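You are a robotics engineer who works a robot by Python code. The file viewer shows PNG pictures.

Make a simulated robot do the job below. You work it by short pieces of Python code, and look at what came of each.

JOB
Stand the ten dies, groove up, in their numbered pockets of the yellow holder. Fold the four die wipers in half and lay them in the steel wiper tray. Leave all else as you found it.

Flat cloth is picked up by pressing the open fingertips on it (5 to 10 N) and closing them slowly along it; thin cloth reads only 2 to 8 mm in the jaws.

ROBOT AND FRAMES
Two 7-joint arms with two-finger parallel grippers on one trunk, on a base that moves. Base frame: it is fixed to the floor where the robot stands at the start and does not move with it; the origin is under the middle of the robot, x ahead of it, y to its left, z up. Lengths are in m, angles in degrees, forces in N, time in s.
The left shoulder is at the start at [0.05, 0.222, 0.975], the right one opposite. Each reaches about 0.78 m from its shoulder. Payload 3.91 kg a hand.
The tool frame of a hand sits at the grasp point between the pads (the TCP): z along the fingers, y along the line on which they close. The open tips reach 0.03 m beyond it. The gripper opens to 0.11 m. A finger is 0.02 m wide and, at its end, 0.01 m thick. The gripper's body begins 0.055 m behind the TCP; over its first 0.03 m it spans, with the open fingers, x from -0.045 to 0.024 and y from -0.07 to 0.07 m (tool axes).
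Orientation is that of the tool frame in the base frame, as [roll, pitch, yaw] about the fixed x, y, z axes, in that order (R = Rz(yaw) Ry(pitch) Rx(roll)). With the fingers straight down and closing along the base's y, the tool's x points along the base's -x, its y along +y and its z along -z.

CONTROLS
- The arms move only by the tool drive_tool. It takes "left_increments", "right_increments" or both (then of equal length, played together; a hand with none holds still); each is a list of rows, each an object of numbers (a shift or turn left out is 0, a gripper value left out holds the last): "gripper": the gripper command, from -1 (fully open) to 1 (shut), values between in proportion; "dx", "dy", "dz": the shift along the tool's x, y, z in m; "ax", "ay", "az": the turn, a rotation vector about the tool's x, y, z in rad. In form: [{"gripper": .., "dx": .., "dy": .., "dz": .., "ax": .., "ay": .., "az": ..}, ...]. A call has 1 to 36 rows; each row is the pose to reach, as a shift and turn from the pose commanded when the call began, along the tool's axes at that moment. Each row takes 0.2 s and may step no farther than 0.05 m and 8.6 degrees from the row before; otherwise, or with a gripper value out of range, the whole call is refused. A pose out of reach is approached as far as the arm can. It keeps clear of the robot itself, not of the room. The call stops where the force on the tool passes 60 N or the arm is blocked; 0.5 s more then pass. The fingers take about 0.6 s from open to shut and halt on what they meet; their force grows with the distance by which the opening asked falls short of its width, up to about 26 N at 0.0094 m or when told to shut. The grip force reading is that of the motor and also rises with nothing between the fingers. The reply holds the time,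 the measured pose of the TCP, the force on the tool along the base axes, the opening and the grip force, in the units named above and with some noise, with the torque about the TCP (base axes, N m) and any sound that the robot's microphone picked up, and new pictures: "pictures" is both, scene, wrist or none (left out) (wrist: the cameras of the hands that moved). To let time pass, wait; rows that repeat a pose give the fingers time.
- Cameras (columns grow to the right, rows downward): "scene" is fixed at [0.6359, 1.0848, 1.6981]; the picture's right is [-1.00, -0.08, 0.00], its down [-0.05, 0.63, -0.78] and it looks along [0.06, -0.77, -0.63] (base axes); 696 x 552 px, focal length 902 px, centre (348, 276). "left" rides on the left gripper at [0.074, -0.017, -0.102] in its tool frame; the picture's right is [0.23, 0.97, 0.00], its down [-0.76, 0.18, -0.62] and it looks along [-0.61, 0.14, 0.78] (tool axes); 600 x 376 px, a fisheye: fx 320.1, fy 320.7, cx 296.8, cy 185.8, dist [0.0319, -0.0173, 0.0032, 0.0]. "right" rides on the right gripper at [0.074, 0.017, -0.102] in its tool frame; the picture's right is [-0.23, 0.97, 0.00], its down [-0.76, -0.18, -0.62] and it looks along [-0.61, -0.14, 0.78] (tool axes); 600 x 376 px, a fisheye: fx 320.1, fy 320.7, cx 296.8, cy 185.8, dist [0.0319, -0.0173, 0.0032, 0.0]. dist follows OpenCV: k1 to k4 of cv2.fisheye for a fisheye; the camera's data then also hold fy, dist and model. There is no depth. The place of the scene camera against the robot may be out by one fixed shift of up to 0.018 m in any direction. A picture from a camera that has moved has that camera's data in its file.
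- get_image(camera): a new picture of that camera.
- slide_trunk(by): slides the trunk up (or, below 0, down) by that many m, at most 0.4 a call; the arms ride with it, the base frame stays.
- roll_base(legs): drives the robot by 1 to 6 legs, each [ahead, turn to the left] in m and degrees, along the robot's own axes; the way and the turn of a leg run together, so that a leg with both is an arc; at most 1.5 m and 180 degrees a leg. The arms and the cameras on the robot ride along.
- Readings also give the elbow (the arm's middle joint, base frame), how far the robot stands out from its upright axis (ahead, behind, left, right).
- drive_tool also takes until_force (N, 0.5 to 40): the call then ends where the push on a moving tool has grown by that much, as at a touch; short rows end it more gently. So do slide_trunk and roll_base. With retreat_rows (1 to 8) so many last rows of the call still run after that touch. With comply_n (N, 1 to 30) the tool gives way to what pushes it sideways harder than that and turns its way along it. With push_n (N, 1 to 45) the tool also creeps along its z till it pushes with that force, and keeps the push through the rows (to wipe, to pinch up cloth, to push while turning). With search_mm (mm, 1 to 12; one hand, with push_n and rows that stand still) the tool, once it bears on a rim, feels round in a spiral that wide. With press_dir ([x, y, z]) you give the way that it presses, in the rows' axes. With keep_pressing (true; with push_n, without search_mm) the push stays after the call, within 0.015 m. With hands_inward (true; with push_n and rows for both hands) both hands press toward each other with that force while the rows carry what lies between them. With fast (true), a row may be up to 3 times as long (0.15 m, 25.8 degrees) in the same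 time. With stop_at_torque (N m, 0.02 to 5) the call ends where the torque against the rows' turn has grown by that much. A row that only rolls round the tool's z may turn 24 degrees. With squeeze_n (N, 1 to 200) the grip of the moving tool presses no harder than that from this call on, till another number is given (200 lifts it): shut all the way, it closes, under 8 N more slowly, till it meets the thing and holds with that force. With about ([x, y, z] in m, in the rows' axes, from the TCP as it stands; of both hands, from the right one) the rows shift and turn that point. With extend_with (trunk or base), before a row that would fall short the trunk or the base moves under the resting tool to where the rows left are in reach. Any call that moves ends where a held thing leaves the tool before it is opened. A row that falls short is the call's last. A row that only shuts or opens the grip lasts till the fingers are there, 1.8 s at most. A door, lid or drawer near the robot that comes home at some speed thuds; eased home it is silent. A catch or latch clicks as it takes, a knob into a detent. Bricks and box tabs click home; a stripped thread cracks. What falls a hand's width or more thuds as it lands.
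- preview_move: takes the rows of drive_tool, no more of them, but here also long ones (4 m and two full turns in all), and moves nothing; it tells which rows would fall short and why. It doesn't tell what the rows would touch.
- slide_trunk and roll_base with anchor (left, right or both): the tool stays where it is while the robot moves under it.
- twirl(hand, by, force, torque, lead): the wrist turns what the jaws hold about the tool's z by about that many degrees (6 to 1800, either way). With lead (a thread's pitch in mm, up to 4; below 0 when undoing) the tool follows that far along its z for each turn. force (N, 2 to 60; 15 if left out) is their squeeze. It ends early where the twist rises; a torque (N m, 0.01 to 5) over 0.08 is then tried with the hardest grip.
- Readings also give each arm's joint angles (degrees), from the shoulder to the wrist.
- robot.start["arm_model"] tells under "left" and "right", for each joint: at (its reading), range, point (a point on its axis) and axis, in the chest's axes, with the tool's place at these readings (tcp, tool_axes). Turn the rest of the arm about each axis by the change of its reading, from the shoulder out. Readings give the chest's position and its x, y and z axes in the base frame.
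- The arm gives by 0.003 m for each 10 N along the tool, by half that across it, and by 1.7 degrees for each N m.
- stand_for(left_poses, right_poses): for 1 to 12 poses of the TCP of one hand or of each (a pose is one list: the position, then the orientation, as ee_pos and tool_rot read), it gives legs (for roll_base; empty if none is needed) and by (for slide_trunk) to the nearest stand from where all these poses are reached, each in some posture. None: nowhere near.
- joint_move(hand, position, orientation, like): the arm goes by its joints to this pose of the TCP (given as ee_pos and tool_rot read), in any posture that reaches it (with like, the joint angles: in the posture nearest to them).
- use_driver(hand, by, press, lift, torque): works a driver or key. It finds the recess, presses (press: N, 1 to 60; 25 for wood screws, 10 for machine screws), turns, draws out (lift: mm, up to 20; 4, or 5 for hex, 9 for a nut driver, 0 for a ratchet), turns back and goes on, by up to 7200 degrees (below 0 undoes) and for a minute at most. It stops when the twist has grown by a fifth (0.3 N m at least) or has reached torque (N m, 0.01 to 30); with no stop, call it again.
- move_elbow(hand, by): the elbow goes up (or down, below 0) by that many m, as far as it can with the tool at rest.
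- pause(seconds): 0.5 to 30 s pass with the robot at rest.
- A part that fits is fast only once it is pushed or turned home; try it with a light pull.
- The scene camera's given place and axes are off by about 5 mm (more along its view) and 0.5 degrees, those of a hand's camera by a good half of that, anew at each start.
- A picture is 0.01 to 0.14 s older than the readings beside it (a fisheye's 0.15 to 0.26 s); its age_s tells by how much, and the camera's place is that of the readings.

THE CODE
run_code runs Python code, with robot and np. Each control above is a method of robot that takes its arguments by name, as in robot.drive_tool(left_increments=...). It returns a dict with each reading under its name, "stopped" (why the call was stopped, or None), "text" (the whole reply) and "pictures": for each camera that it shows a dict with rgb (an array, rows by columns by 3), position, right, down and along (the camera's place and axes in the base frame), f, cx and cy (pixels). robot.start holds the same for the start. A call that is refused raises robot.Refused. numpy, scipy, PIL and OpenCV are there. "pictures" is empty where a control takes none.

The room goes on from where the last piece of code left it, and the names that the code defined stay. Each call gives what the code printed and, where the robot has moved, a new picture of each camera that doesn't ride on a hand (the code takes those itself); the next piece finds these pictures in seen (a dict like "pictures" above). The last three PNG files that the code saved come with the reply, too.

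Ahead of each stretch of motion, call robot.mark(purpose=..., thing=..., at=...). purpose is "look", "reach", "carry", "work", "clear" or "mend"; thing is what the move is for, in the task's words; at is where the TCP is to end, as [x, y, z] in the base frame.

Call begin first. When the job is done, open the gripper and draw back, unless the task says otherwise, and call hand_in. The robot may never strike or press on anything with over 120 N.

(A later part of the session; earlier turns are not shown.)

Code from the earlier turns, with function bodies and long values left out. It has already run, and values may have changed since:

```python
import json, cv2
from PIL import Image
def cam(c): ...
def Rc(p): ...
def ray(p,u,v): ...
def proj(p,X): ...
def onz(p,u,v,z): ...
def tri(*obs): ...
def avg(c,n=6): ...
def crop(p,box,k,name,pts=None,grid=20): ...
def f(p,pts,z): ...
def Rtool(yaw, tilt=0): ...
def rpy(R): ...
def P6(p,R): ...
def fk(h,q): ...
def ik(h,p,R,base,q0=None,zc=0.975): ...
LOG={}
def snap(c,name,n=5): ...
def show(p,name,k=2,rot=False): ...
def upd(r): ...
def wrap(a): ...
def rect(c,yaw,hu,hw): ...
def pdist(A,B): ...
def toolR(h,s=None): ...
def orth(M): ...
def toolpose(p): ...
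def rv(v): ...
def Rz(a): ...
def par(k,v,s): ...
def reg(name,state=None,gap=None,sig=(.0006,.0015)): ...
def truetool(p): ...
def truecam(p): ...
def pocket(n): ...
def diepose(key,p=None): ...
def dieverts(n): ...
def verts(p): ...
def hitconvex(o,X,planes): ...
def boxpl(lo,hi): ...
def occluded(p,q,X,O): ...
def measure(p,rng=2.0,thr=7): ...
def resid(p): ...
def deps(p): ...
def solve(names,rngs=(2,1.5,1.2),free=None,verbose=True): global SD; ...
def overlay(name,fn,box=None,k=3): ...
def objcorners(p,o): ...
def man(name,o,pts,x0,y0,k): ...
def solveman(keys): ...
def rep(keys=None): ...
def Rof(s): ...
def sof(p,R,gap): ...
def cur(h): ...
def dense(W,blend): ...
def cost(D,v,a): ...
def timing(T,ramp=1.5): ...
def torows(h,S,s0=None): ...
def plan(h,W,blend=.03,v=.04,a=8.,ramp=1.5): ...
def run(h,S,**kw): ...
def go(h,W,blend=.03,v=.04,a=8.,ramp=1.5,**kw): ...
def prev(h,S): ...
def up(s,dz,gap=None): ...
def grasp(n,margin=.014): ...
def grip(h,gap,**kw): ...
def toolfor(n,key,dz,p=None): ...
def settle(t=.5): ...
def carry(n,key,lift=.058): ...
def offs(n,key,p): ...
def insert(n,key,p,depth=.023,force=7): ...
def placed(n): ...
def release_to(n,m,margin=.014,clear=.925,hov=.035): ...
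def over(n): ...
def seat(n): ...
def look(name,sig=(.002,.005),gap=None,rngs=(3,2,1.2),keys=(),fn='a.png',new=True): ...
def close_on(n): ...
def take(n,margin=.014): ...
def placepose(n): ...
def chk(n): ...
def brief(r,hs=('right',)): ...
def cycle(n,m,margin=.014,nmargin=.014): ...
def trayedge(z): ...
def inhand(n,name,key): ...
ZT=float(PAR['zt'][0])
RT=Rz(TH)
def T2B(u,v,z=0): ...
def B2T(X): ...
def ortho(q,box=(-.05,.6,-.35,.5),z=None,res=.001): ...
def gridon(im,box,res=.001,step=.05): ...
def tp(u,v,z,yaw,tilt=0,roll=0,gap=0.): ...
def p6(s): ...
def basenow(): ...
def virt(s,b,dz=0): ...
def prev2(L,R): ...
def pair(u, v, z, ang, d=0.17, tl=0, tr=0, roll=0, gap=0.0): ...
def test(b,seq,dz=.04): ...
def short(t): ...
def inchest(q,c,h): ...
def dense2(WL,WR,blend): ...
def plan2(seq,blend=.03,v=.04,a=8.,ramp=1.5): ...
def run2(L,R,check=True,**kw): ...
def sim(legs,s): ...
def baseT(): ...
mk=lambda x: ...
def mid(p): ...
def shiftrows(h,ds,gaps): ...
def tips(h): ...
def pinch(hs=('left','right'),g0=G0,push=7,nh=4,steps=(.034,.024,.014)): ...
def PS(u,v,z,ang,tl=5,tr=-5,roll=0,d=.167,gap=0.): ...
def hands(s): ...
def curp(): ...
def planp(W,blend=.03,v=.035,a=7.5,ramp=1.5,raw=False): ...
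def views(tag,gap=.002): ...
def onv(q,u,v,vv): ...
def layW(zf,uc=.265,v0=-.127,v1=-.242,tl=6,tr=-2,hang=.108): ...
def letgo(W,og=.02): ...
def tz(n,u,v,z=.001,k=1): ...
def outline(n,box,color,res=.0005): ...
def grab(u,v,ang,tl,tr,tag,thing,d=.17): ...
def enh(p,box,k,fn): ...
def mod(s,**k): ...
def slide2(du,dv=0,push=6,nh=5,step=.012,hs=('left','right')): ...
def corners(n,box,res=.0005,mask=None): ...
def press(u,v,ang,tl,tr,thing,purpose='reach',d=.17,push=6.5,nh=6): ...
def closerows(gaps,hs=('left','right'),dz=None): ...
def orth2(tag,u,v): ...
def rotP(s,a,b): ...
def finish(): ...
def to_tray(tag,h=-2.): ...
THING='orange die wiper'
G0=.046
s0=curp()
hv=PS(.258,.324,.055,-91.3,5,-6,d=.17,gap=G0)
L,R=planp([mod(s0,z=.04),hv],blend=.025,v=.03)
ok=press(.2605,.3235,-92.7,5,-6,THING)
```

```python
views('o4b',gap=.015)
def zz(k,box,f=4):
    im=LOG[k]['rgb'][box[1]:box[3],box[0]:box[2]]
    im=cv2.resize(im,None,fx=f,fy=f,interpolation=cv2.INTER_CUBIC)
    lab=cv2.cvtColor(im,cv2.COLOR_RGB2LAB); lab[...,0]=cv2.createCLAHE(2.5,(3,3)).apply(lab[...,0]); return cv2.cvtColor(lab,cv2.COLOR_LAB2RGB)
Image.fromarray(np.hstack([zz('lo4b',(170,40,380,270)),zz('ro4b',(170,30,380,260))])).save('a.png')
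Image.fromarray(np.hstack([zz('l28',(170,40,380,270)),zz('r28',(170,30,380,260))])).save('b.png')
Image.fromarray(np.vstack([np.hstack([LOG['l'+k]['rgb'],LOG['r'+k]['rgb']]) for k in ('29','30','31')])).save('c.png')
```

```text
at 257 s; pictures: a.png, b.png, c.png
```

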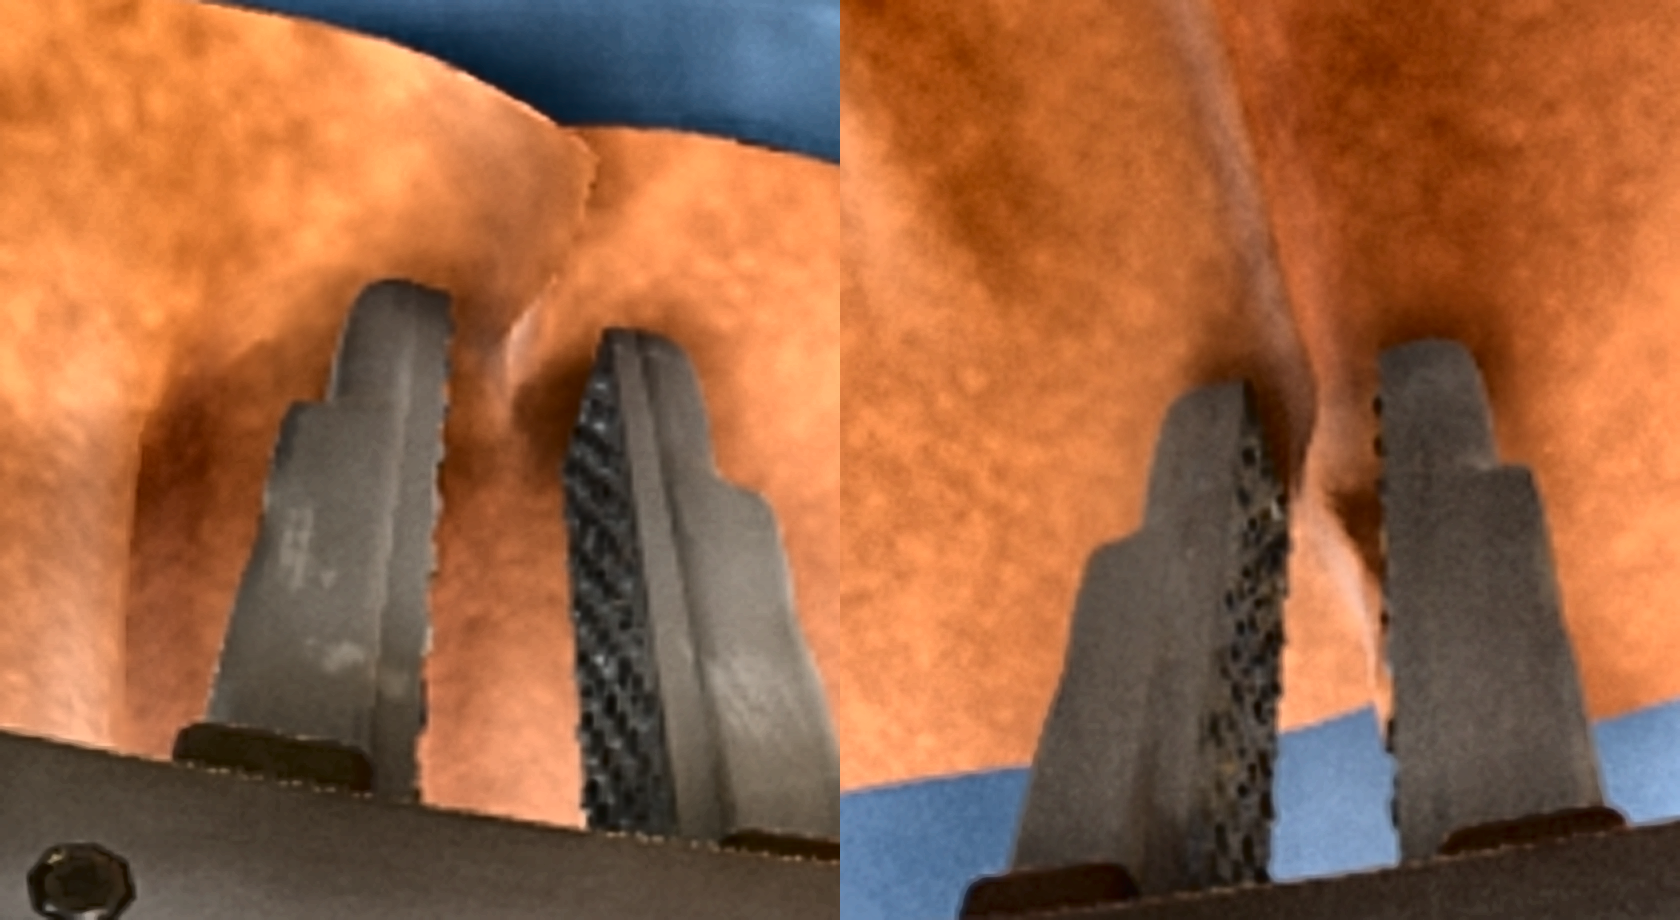

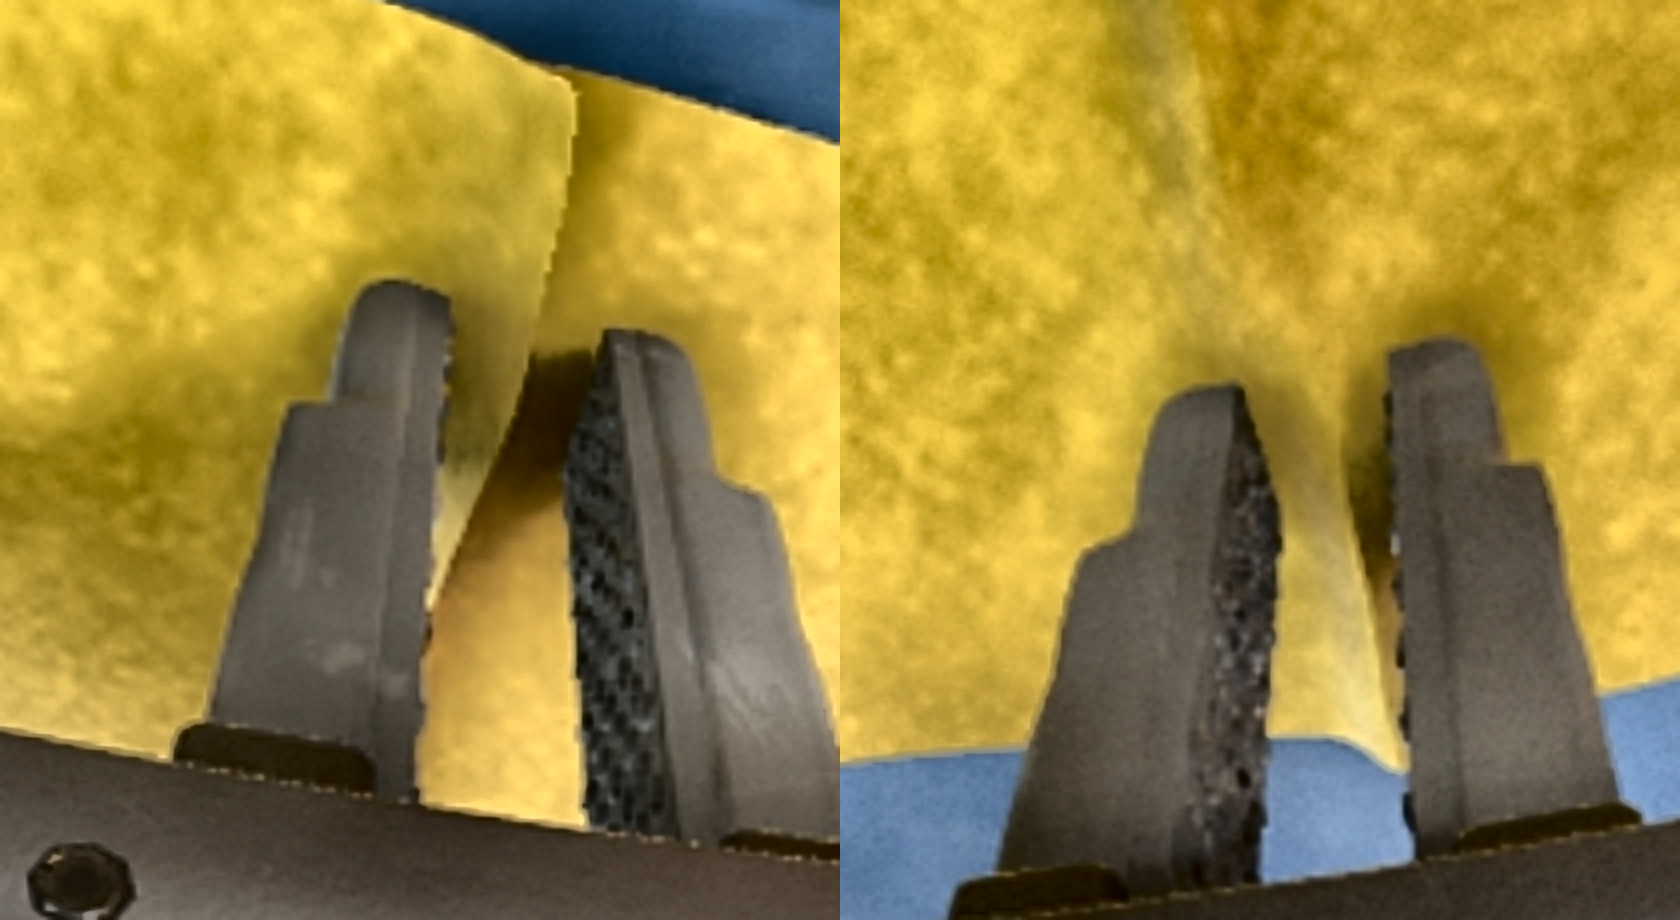

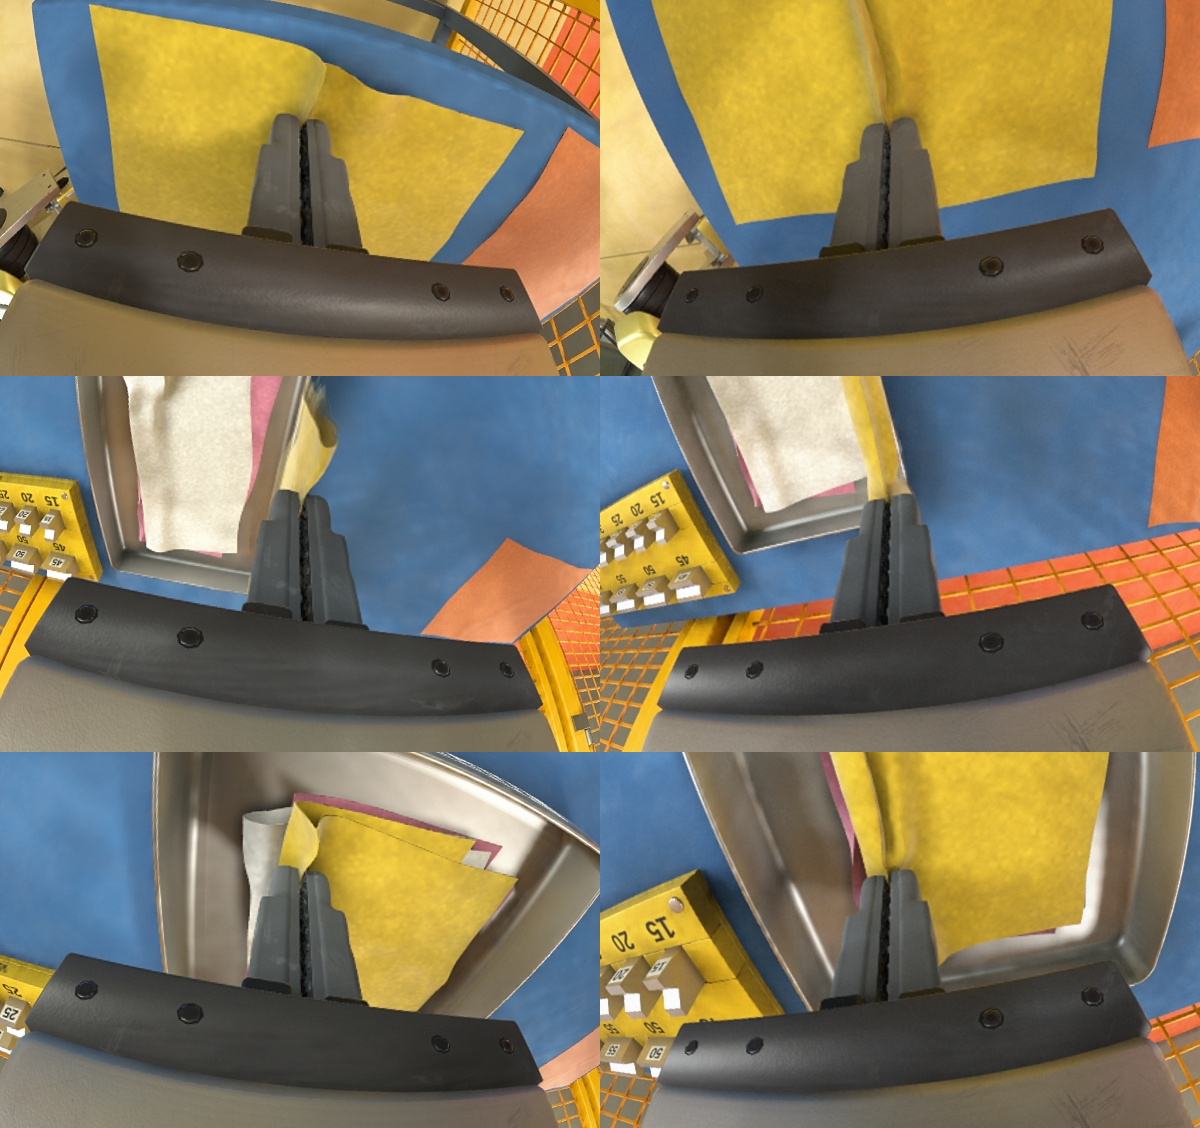

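```python
robot.mark(purpose='work',thing=THING,at=up(cur('right'),.003)[:3].tolist())
r=finish()
views('o5'); orth2('o5',.258,.324); print(curp())
Image.fromarray(np.hstack([zz('lo5',(170,40,380,270)),zz('ro5',(170,30,380,260))])).save('b.png')
```

```text
t 257.8 l [  0.8368   0.9271   0.852  -89.1      5.1     -0.    ] F [0.0, 1.2, 1.8] gap 0.0016 26.2 q [79, 33, -78, 55, 84, -90, -92] cz 1.091
t 257.8 r [  0.8403   0.7532   0.8523 -88.7     -6.2     -0.    ] F [-2.0, 2.0, 1.9] gap 0.0018 25.9 q [87, -11, -97, 49, -87, 77, -8] cz 1.091
[  0.2609   0.3236   0.0009 -92.6959   5.1     -6.2     -0.       0.1682   0.    ]
at 258 s; pictures: scene, a.png, c.png, b.png
```

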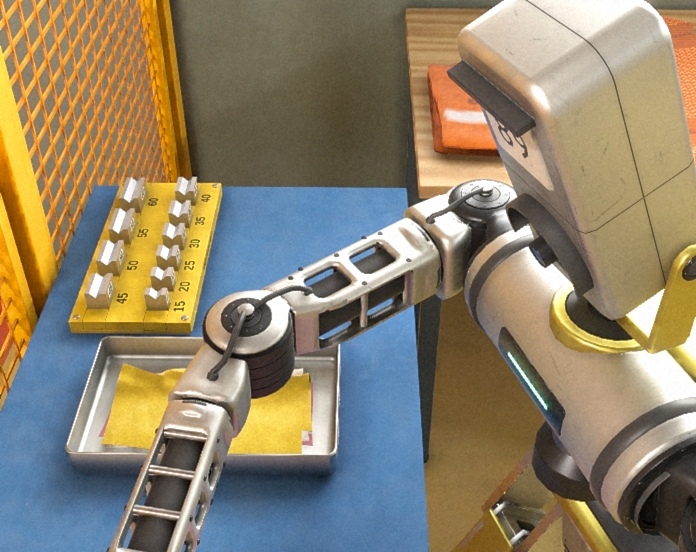

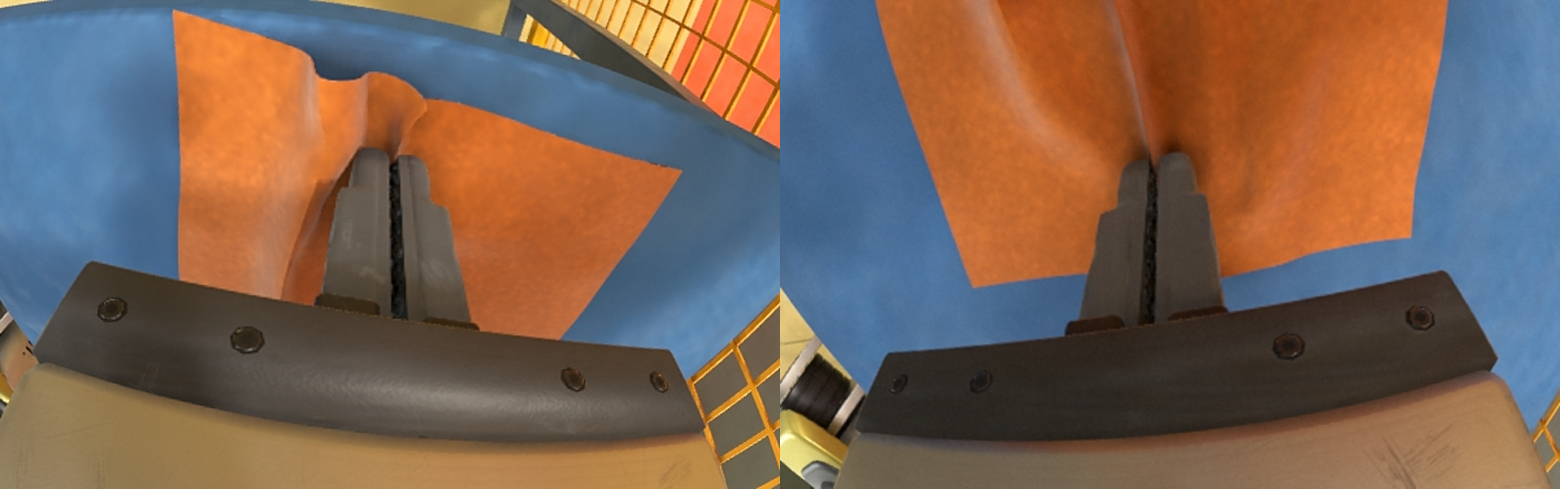

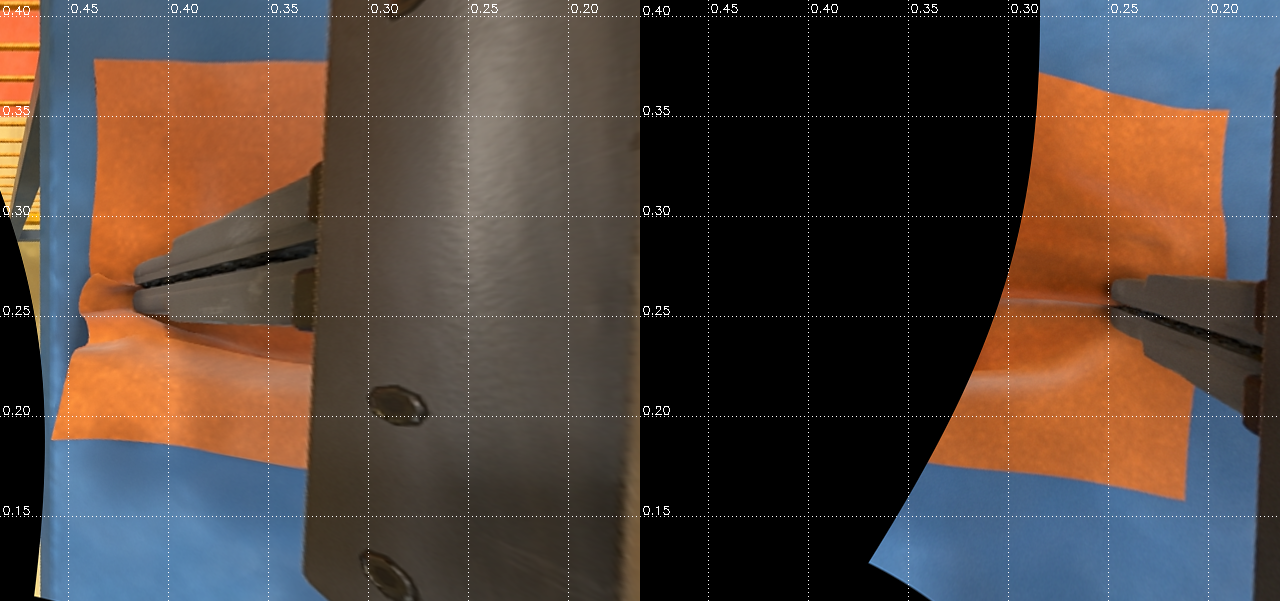

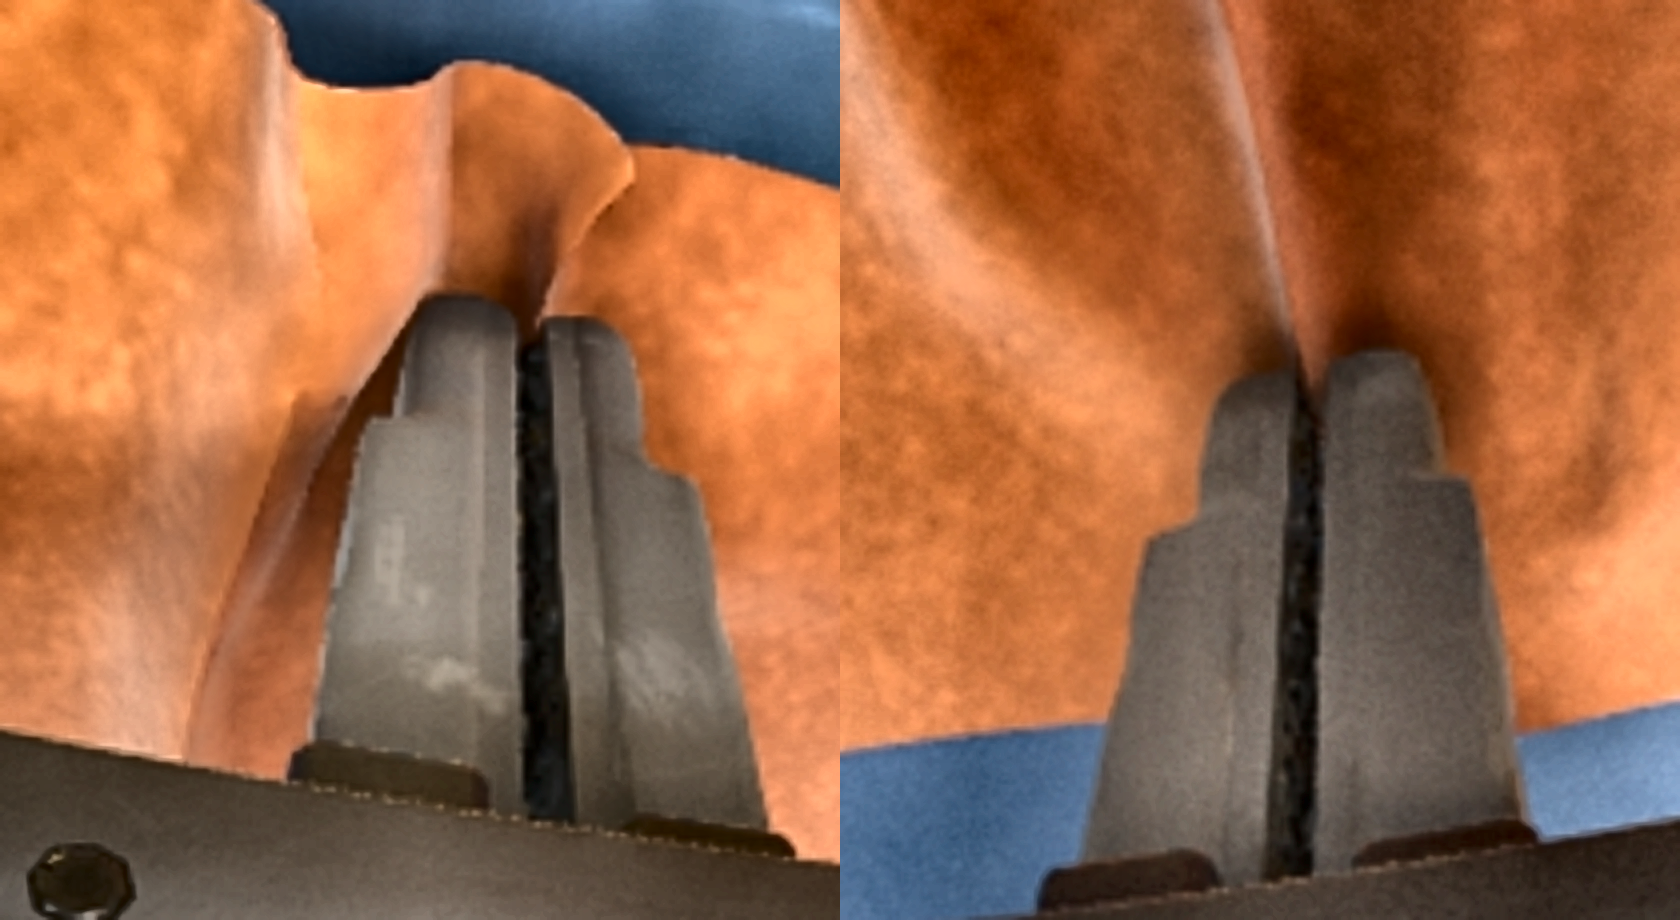

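```python
to_tray('o6')
Image.fromarray(np.vstack([np.hstack([LOG['l'+k]['rgb'],LOG['r'+k]['rgb']]) for k in ('o6','30')])).save('c.png')
```

```text
21
t 262.4 l [ 0.7708  0.5515  1.0175 26.1     8.1     0.3   ] F [0.5, 1.0, 1.8] gap 0.0016 26.0 q [103, 6, -81, 99, 96, -100, 96] cz 1.0908
t 262.4 r [ 0.9262  0.6275  1.02   25.8    -1.9    -0.3   ] F [-1.4, 0.5, 1.0] gap 0.0018 25.7 q [102, 7, -86, 55, -82, 103, -132] cz 1.0908
t 264.3 l [0.784  0.4068 1.0178 3.2    8.1    0.3   ] F [1.1, -0.6, 0.1] gap 0.0016 26.1 q [103, 6, -81, 99, 96, -100, 96] cz 1.0908
t 264.3 r [ 0.9565  0.4173  1.0194  2.9    -2.     -0.3   ] F [-1.1, -0.1, 2.6] gap 0.0018 26.0 q [101, 7, -86, 55, -83, 103, -132] cz 1.0908
[-0.1816 -0.0409 -2.7556] [ 0.2653 -0.1059  0.1674 -0.46    8.1    -2.      0.      0.1677  0.    ]
at 267 s; pictures: scene, a.png, b.png, c.png
```

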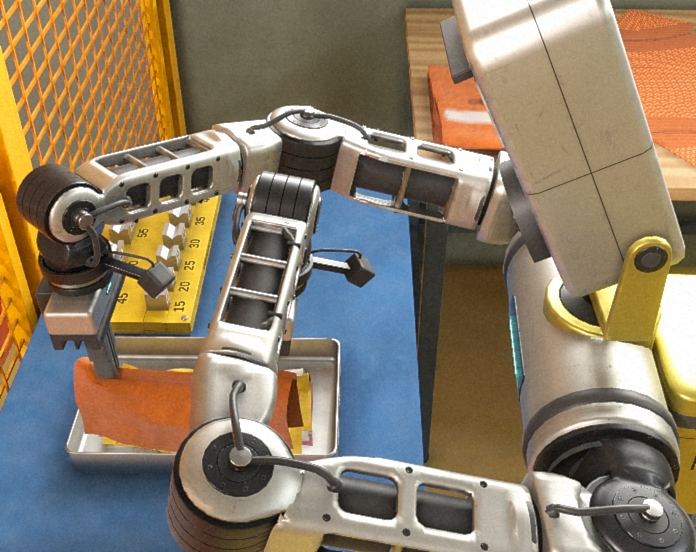

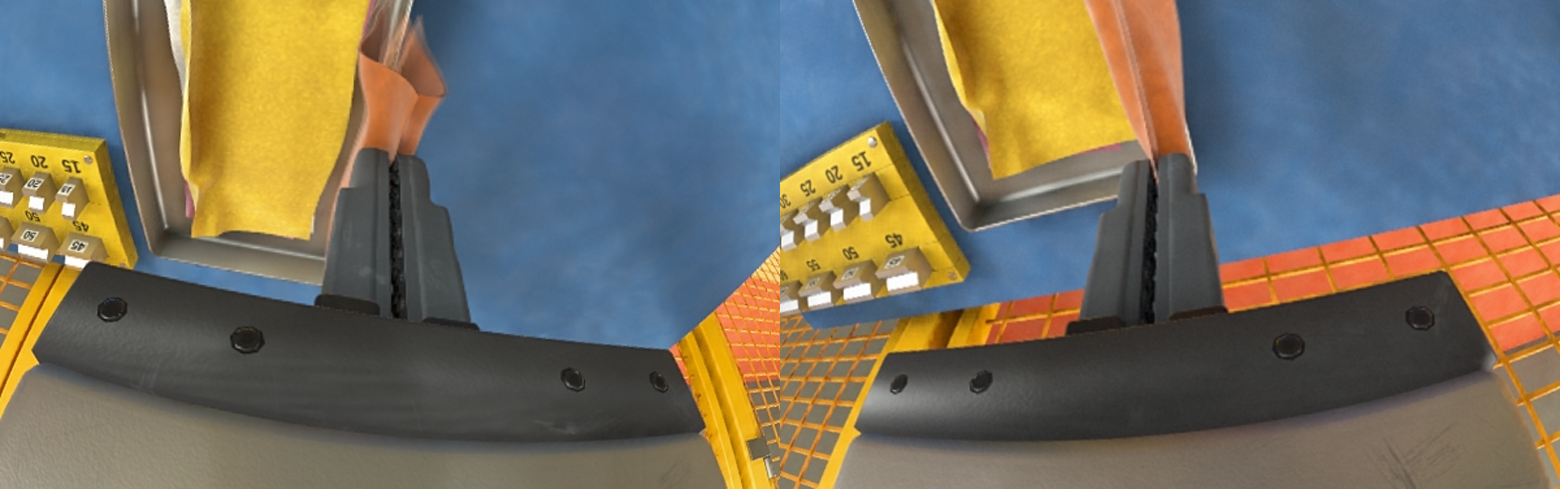

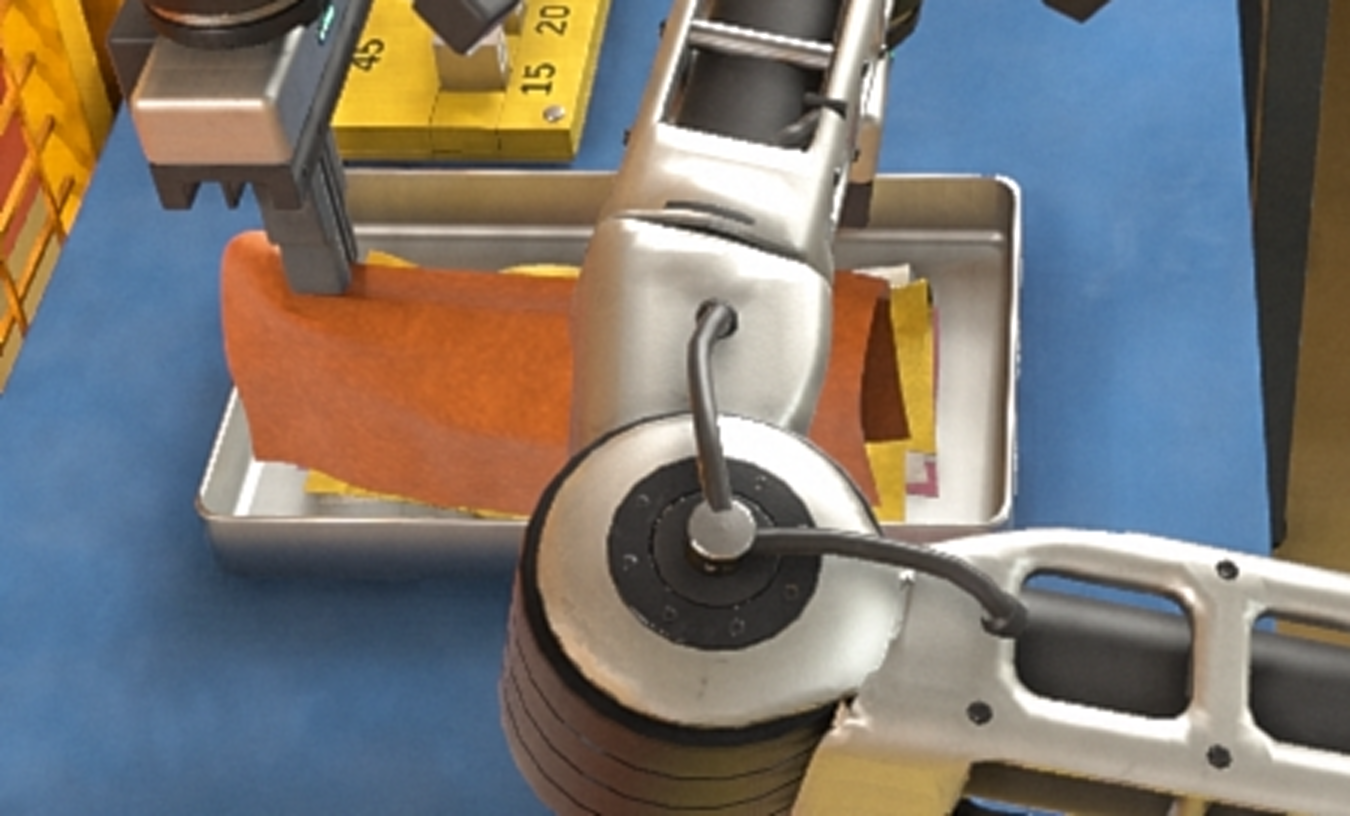

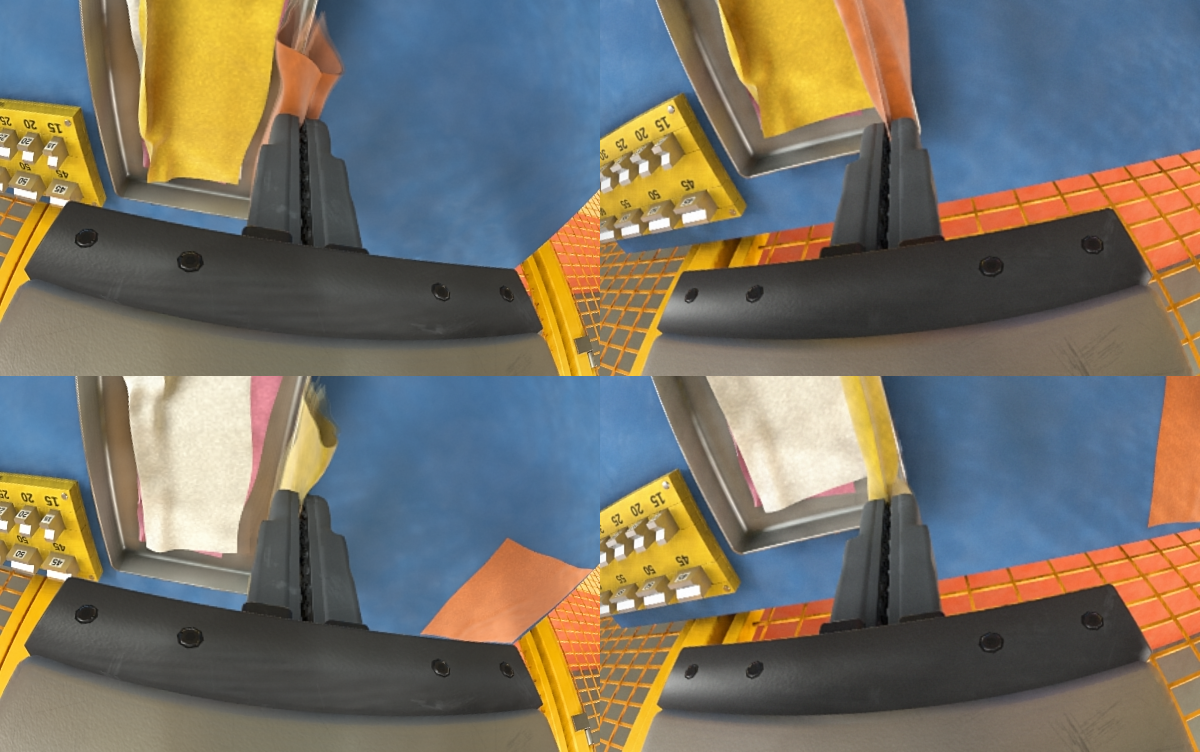

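```python
views('o7')
def zs(k,box,f=4): return cv2.resize(LOG[k]['rgb'][box[1]:box[3],box[0]:box[2]],None,fx=f,fy=f,interpolation=cv2.INTER_CUBIC)
Image.fromarray(np.vstack([zs('so7',(50,330,350,480)),zs('s30',(50,330,350,480))])).save('b.png')
Image.fromarray(np.hstack([zs('lo7',(230,0,380,170),5),zs('l30',(230,0,380,170),5)])).save('c.png')
print([k for k in LOG if k.startswith('s')][-12:])
```

```text
['s30', 's31', 'sy_done', 'so1', 'so2', 'so3', 'so3b', 'so4', 'so4b', 'so5', 'so6', 'so7']
at 267 s; pictures: a.png, b.png, c.png
```

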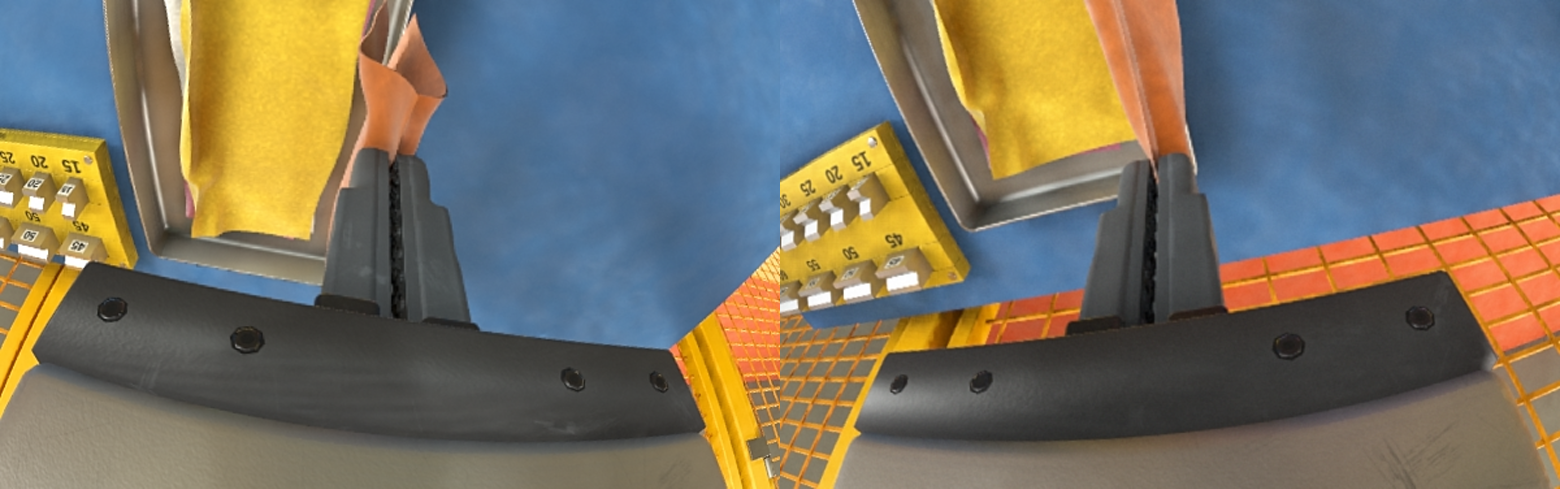

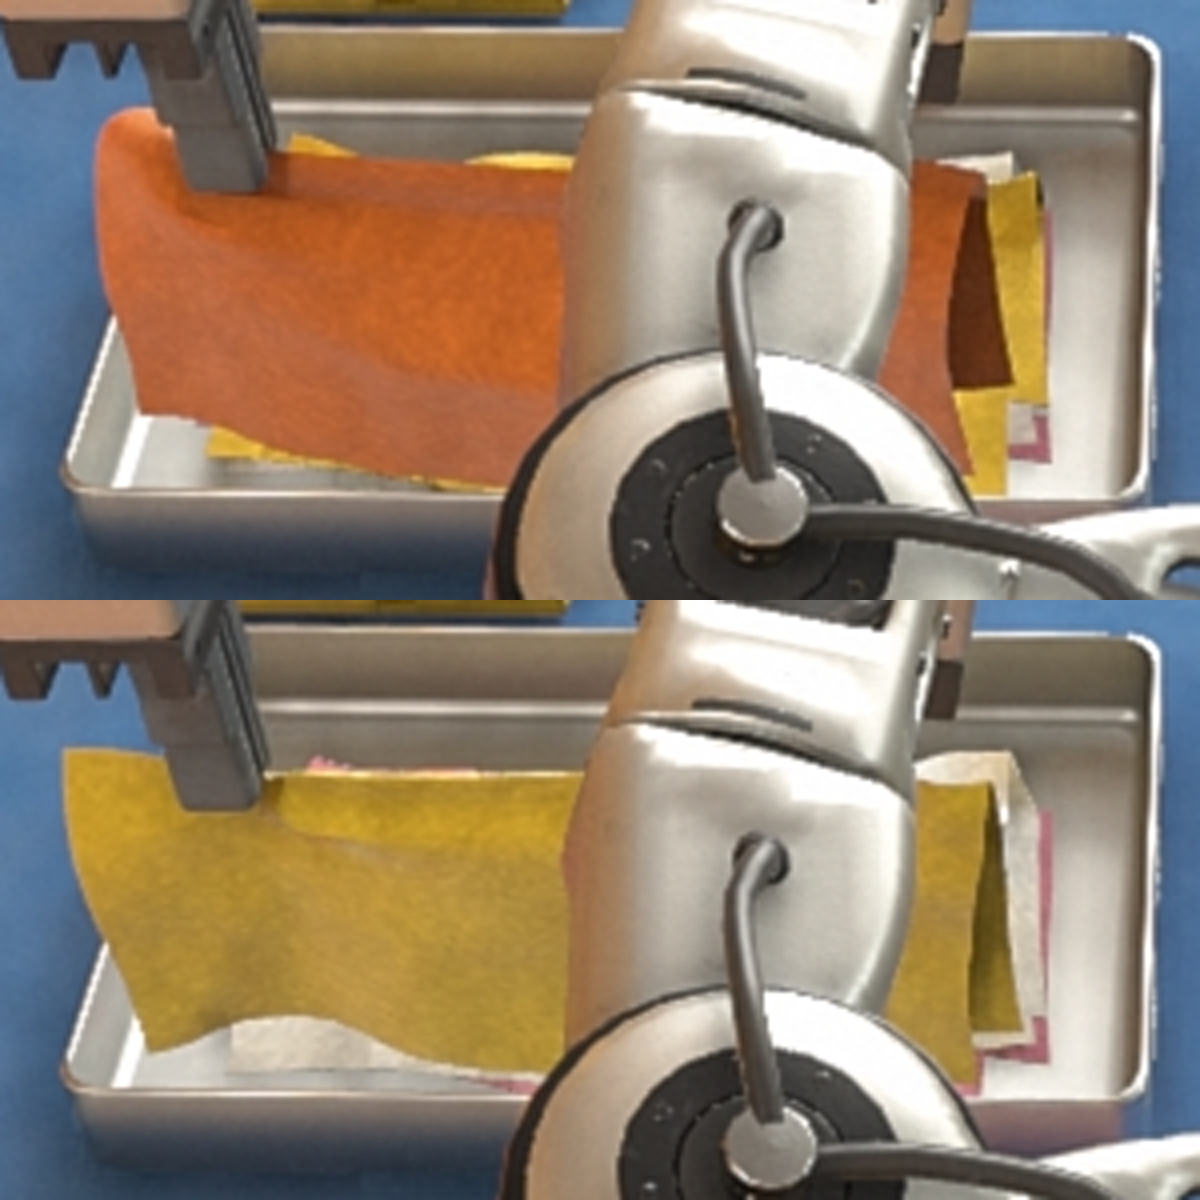

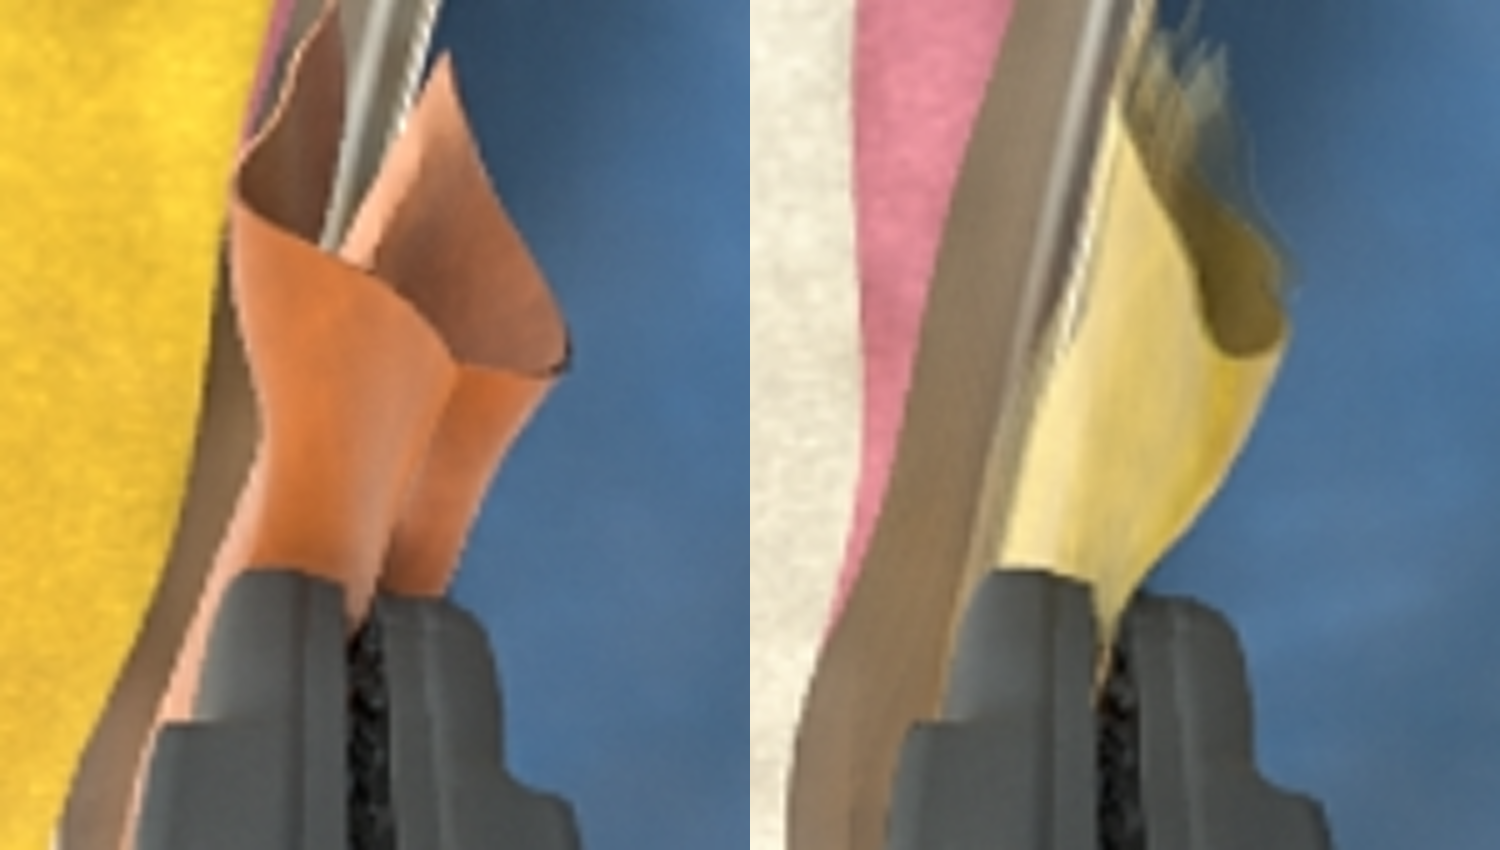

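```python
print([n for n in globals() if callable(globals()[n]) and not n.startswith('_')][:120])
def rayof(name,u,v):
    q=truecam(LOG[name]); a=onz(q,u,v,ZT); b=onz(q,u,v,ZT+.1); return a,(b-a)/np.linalg.norm(b-a)
def tri2(*obs):
    A=np.zeros((3,3));bb=np.zeros(3); R_=[rayof(*o) for o in obs]
    for p,d in R_:
        M=np.eye(3)-np.outer(d,d);A+=M;bb+=M@p
    X=np.linalg.solve(A,bb); return (B2T(X)-[0,0,ZT]).round(4),[round(float(np.linalg.norm(np.cross(X-p,d))),4) for p,d in R_]
print('under',tri2(('lo7',297,-1),('so7',302.2,426)))
print('top',tri2(('lo7',318.6,9.6),('so7',292.6,448.4)))
for z in (.04,.05,.06,.07): print(z,tz('so7',84.6,432.6,z=z),tz('so7',170,451,z=z))
```

```text
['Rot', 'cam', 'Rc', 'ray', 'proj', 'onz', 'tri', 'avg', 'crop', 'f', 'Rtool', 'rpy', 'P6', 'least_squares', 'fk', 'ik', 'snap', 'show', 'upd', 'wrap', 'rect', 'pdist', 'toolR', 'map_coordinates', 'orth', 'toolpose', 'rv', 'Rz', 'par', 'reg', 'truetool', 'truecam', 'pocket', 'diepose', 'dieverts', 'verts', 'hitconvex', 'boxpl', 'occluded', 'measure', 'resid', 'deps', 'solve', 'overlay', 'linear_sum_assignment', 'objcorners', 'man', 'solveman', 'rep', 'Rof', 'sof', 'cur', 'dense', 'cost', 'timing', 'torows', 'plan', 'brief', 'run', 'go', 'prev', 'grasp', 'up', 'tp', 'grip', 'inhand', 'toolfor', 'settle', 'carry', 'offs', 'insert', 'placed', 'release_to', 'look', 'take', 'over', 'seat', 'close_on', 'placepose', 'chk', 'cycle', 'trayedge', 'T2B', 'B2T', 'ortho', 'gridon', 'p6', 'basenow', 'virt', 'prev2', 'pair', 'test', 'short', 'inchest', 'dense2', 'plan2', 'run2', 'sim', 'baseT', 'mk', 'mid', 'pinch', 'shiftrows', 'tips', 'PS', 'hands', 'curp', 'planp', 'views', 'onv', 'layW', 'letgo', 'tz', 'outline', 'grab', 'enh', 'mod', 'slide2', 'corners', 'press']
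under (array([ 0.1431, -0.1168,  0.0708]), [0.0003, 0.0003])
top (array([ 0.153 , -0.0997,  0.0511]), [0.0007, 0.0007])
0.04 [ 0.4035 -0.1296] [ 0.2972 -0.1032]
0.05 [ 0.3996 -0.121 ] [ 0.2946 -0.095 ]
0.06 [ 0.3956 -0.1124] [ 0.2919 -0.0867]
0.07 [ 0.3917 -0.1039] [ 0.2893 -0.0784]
at 267 s; pictures: none, as the robot has not moved
```

```python
print('yellow corners',tz('ly_done',577,66,z=.008,k=1.3),tz('ly_done',527,30,z=.008,k=1.3))
d=curp()[7]
for v1 in (-.248,-.245,-.242):
    W=[mod(w,d=d) for w in [PS(.265,-.130,.163,0,7,-2)]+layW(.014,uc=.264,v0=v1+.108,v1=v1,hang=.11)]
    L,R=planp(W,blend=.03,v=.018); t=short(prev2(L,R)); print(v1,len(L),t[:200])
    if t=='OK': break
robot.mark(purpose='carry',thing=THING,at=R[-1][:3].tolist())
r=run2(L,R)
views('o8'); print(curp())
Image.fromarray(np.hstack([zs('lo8',(200,0,560,240),3),zs('ro8',(200,0,560,240),3)])).save('c.png')
```

```text
yellow corners [ 0.146  -0.1242] [ 0.136  -0.1629]
-0.248 14 OK
t 269.9 l [0.7931 0.2643 0.8703 3.8    6.1    0.2   ] F [1.2, 1.2, 1.1] gap 0.0016 25.8 q [88, -21, -95, 67, 84, -86, 92] cz 1.0905
t 269.9 r [ 0.9644  0.2758  0.8705  3.9    -2.     -0.2   ] F [1.3, 1.0, 1.9] gap 0.0018 26.6 q [87, 30, -91, 71, -91, 89, -142] cz 1.0905
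[ 0.2637 -0.2481  0.0191 -0.0781  6.1    -2.      0.      0.1676  0.    ]
at 270 s; pictures: scene, a.png, b.png
```

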